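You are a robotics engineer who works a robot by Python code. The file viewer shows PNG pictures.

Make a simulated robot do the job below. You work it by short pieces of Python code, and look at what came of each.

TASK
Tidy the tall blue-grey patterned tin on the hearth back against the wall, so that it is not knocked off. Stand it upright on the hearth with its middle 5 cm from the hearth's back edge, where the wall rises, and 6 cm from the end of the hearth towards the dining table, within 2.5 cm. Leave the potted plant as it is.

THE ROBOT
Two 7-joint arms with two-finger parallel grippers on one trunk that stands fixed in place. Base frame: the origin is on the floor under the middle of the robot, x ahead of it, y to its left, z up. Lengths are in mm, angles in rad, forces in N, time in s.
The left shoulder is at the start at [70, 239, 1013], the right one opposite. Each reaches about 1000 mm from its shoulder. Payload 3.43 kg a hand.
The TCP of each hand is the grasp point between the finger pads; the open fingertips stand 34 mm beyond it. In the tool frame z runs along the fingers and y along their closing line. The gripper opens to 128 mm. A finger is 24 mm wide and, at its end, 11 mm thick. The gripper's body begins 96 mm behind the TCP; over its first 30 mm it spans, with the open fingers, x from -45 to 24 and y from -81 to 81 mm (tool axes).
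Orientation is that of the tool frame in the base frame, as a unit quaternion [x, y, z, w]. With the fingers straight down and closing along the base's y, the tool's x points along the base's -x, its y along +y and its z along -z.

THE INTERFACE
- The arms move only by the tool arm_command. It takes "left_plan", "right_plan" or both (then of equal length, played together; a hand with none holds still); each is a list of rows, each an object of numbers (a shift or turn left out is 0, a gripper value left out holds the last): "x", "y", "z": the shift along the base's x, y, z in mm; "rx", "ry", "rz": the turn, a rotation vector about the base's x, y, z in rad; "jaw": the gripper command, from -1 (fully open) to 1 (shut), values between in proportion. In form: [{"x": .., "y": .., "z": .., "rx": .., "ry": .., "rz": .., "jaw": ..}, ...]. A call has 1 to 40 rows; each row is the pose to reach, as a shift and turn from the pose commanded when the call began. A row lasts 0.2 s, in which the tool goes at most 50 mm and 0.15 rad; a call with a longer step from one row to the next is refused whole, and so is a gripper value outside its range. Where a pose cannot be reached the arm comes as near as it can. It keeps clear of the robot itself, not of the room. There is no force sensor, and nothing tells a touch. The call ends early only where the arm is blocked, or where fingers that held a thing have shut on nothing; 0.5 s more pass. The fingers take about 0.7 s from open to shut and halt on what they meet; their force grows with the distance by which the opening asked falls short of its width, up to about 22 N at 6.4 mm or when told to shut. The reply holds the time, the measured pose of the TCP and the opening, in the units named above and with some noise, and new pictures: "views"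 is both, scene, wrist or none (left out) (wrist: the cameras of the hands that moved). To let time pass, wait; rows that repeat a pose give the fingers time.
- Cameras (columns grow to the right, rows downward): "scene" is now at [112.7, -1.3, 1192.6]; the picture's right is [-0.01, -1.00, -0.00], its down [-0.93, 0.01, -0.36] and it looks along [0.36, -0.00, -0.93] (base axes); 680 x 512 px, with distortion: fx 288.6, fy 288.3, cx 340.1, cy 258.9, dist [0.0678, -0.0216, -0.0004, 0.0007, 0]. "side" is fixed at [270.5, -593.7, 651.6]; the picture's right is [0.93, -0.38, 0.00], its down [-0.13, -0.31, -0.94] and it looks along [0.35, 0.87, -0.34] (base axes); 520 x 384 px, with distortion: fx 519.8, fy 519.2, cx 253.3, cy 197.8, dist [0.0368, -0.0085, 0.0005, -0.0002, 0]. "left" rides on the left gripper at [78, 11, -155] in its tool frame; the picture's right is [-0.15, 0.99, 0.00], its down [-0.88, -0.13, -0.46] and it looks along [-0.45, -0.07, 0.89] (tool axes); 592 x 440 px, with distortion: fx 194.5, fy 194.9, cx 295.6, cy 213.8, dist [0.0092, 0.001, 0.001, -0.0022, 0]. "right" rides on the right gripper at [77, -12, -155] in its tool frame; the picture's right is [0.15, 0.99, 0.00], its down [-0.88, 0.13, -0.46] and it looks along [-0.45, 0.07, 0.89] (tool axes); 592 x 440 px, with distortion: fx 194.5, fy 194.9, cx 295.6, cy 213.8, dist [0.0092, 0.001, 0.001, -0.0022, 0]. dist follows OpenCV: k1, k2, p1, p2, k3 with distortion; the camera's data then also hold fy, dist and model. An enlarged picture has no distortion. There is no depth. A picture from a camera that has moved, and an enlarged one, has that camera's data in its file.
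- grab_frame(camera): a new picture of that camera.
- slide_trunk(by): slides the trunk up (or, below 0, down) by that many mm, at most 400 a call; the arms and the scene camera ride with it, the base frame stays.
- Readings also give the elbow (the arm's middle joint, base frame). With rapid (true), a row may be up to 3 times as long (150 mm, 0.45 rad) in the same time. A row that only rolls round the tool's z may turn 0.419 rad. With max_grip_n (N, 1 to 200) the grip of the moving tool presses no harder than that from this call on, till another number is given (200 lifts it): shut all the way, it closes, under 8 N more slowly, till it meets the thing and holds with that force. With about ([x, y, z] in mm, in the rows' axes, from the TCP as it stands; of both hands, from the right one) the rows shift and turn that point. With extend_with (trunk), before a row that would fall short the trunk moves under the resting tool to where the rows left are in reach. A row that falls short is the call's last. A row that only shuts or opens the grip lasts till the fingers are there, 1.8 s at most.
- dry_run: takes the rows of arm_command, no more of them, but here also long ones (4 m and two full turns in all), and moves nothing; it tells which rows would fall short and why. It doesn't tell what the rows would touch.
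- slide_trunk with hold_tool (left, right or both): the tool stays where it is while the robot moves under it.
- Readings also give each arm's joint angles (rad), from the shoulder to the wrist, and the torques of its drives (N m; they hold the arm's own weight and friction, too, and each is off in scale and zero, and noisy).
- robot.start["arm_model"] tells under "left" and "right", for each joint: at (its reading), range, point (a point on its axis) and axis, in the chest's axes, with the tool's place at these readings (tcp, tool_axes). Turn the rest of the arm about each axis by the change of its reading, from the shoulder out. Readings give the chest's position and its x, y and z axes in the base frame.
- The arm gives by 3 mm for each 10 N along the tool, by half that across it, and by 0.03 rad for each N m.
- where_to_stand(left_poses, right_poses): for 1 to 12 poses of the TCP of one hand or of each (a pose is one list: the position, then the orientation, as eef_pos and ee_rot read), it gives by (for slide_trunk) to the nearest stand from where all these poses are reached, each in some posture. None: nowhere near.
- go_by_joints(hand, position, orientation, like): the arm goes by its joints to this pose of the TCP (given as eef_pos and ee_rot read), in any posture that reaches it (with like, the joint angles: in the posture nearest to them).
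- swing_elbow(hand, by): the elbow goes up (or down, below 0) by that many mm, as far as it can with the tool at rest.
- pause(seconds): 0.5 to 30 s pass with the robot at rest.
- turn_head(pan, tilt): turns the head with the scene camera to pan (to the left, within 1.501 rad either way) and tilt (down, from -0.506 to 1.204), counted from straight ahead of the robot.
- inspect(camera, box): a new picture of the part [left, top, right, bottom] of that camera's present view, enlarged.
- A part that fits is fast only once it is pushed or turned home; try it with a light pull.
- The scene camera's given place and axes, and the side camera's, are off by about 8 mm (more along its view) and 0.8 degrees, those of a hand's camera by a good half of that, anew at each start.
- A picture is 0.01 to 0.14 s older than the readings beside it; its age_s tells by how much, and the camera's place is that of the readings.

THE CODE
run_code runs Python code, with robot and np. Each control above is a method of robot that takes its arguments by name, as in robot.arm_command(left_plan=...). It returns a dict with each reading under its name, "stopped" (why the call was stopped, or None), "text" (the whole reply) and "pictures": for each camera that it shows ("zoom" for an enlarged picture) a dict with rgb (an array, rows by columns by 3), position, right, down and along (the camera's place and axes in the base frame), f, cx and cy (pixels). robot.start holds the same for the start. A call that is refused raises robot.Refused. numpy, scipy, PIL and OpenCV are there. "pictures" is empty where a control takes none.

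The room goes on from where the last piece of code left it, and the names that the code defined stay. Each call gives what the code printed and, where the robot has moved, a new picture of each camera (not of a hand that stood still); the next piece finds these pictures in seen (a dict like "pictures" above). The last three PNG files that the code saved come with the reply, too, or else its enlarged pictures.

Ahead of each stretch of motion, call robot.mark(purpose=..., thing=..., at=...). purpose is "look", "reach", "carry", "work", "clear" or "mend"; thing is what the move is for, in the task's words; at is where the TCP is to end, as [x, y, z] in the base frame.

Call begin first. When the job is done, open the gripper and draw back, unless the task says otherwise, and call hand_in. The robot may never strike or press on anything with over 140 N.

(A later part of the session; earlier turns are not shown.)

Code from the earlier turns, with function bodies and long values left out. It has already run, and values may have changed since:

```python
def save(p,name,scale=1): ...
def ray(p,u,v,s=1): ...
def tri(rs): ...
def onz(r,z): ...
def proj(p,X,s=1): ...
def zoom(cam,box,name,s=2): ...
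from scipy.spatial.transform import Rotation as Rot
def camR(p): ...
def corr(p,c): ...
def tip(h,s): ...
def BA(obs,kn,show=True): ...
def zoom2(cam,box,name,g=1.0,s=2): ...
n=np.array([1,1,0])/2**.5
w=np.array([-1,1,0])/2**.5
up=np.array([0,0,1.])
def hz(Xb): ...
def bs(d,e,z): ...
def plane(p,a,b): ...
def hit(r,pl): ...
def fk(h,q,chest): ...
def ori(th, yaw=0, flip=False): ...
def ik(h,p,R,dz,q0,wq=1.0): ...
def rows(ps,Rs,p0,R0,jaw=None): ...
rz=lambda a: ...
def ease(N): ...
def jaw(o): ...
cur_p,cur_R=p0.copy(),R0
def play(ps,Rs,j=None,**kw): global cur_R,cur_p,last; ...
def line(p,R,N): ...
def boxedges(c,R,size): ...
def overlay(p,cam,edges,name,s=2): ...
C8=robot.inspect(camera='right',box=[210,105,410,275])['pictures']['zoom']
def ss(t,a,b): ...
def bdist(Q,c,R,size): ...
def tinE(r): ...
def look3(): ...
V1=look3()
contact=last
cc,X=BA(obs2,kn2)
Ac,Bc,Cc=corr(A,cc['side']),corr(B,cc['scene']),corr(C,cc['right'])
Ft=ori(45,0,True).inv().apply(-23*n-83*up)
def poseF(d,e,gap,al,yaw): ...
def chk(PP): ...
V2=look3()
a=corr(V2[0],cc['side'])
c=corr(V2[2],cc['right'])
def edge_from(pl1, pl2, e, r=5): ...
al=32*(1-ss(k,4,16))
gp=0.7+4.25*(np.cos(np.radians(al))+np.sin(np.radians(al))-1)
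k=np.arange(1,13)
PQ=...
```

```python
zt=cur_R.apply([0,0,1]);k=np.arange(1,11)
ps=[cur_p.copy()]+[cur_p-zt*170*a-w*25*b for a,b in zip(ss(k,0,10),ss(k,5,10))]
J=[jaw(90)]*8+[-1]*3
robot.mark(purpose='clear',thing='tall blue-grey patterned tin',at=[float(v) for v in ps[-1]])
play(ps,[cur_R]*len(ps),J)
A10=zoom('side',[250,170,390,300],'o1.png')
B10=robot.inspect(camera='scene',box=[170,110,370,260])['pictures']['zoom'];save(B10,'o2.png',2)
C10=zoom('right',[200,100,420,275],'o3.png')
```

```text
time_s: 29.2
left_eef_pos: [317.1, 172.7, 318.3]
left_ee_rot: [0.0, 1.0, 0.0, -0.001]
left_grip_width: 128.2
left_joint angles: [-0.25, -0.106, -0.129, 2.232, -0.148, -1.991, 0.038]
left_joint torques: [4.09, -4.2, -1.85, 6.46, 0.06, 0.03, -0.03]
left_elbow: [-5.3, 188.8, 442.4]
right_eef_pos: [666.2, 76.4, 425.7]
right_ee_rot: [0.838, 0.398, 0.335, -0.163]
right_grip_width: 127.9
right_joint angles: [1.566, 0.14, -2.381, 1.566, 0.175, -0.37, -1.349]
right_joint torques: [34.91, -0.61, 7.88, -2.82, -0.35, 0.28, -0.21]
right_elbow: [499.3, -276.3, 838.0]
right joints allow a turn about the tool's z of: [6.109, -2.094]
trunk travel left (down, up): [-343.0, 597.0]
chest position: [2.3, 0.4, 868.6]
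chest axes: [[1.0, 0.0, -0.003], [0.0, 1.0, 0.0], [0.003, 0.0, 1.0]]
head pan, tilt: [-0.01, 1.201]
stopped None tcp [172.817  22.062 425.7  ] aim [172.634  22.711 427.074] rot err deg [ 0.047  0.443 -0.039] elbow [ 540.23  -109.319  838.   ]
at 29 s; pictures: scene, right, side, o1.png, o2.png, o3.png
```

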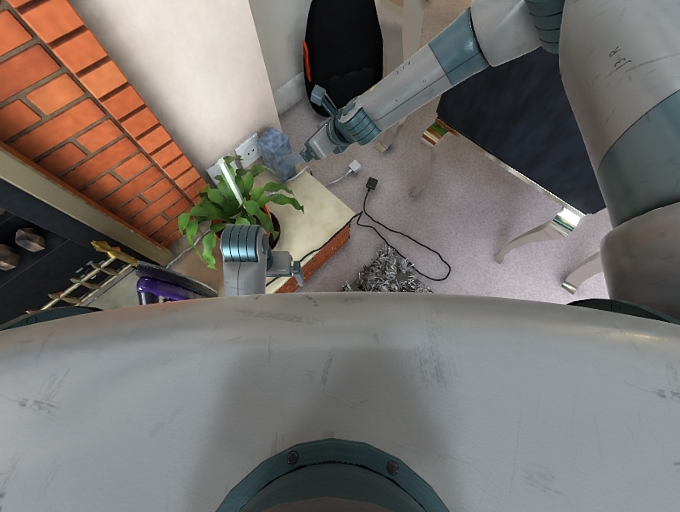

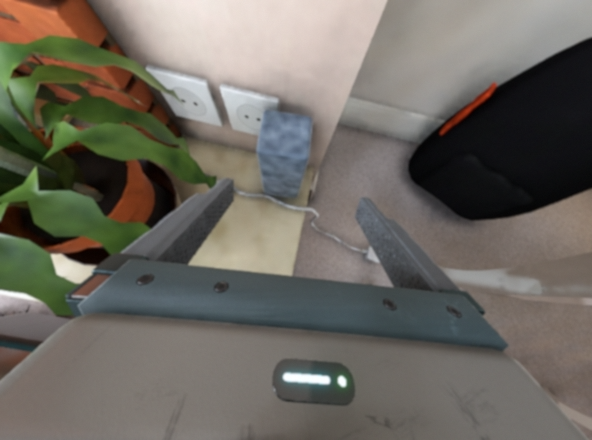

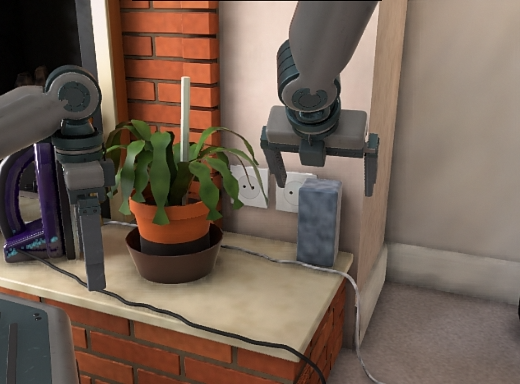

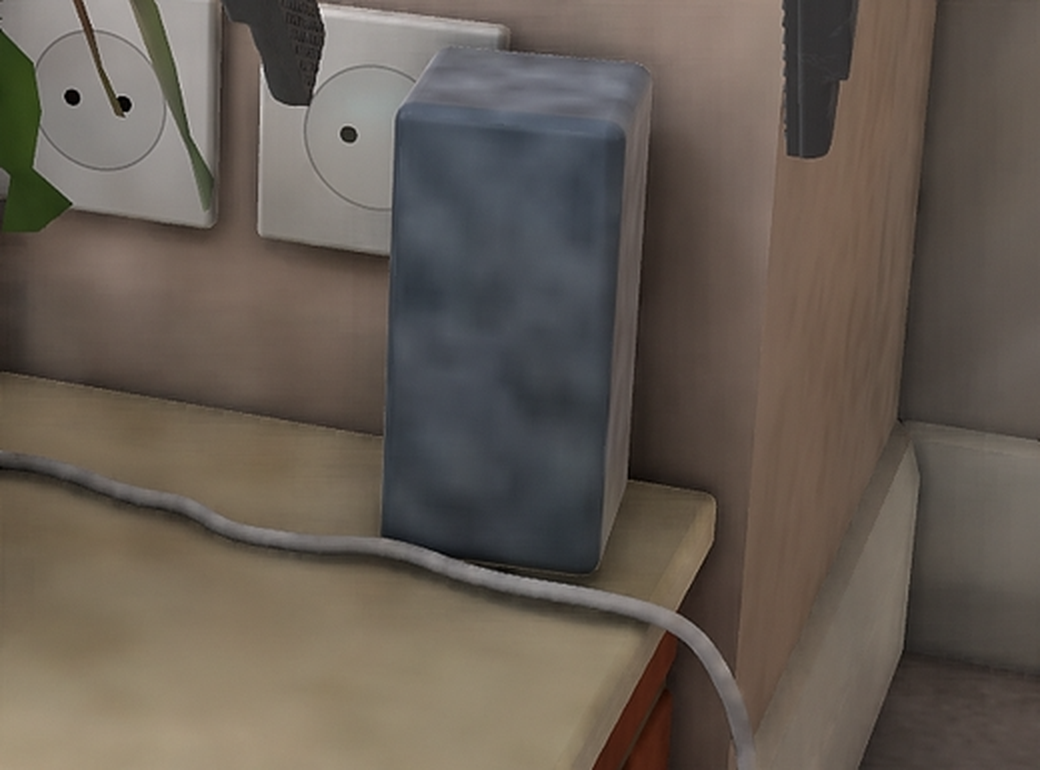

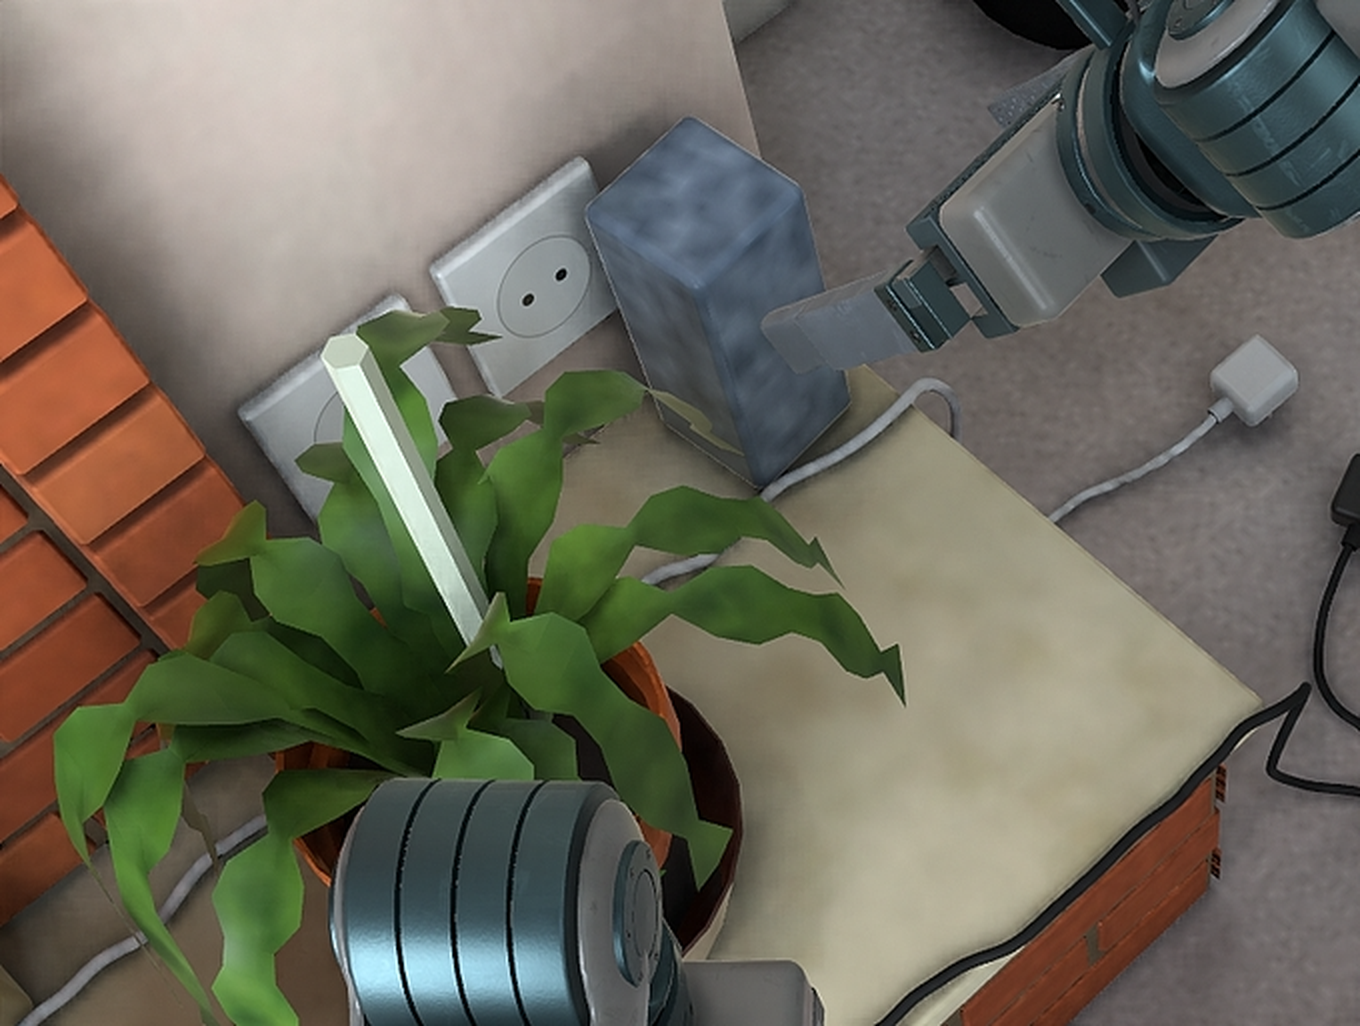

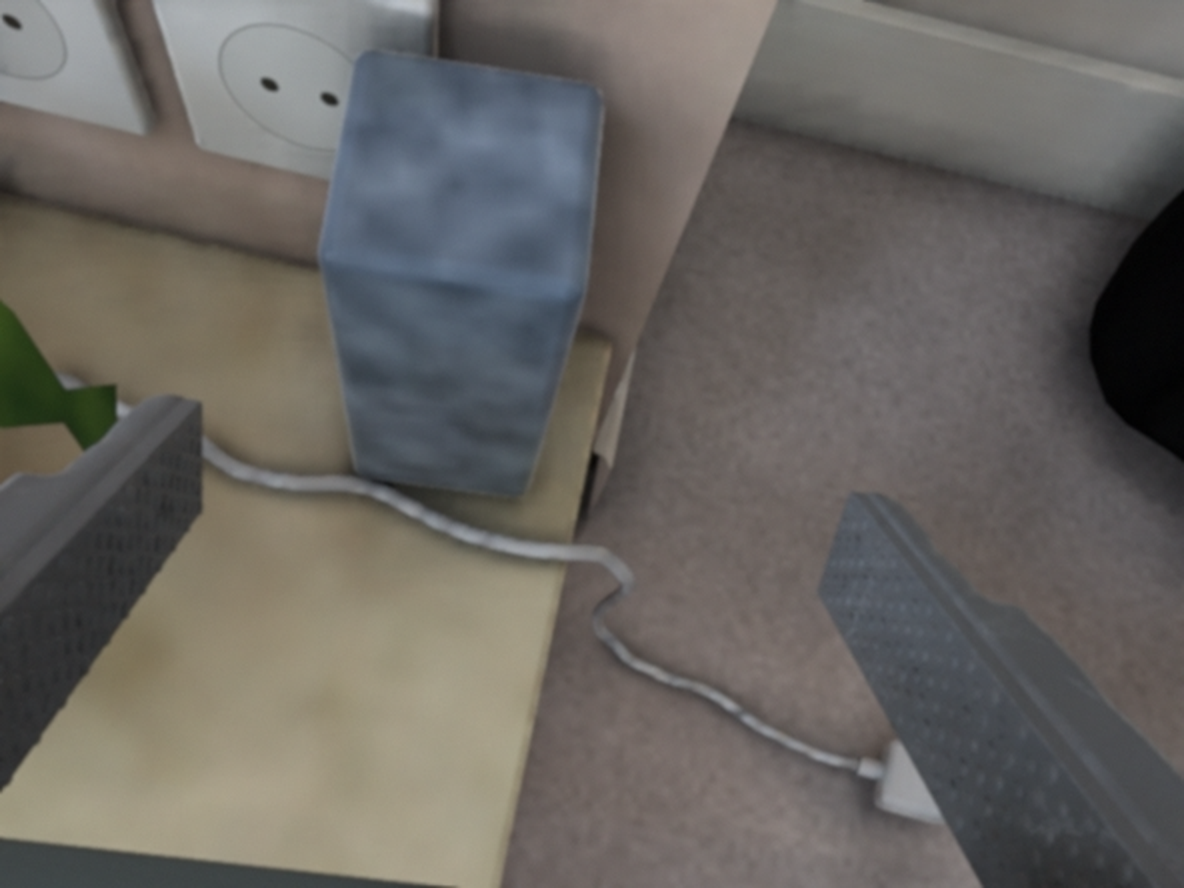

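```python
a,b,c=corr(A10,cc['side']),corr(B10,cc['scene']),corr(C10,cc['right'])
T=[]
for u in [[(441,44),(582,212),(358,48)],[(653,63),(690,113),(605,88)],[(627,126),(804,188),(586,298)],[(395,108),(697,291),(318,260)]]:
    Y,e=tri([ray(p,*uv,2) for p,uv in zip((a,b,c),u)]);T.append(hz(Y));print(hz(Y),e)
print('top centre',np.mean(T,0))
print('bottom front right',hz(tri([ray(a,597,576,2),ray(b,852,405,2),ray(c,529,497,2)])[0]))
print('lead',[hz(onz(ray(b,*uv,2),221.5))[:2].round() for uv in [(895,410),(830,461),(772,492),(700,563),(650,580)]])
print('stake then/now',X['stake'],onz(ray(b,344,351,2),X['stake'][2]),'plug',X['pw'],onz(ray(b,1254,378,2),X['pw'][2]))
```

```text
[ 19.51   93.957 365.85 ] [0.7, 1.0, 0.3]
[ 12.753  26.371 366.002] [0.4, 0.8, 0.7]
[ 78.836  19.043 366.326] [1.1, 1.4, 0.7]
[ 86.16   87.371 365.65 ] [0.5, 0.6, 0.5]
top centre [ 49.315  56.686 365.957]
bottom front right [ 77.517  19.531 218.287]
lead [array([99., 10.]), array([97., 52.]), array([90., 84.]), array([ 95., 135.]), array([ 85., 158.])]
stake then/now [496.215 233.38  561.723] [496.038 233.837 561.723] plug [890.465 -72.214  33.569] [887.909 -71.302  33.569]
at 29 s; pictures: none, as the robot has not moved
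```

Request:
hand_in()

```text
Handed in.
```

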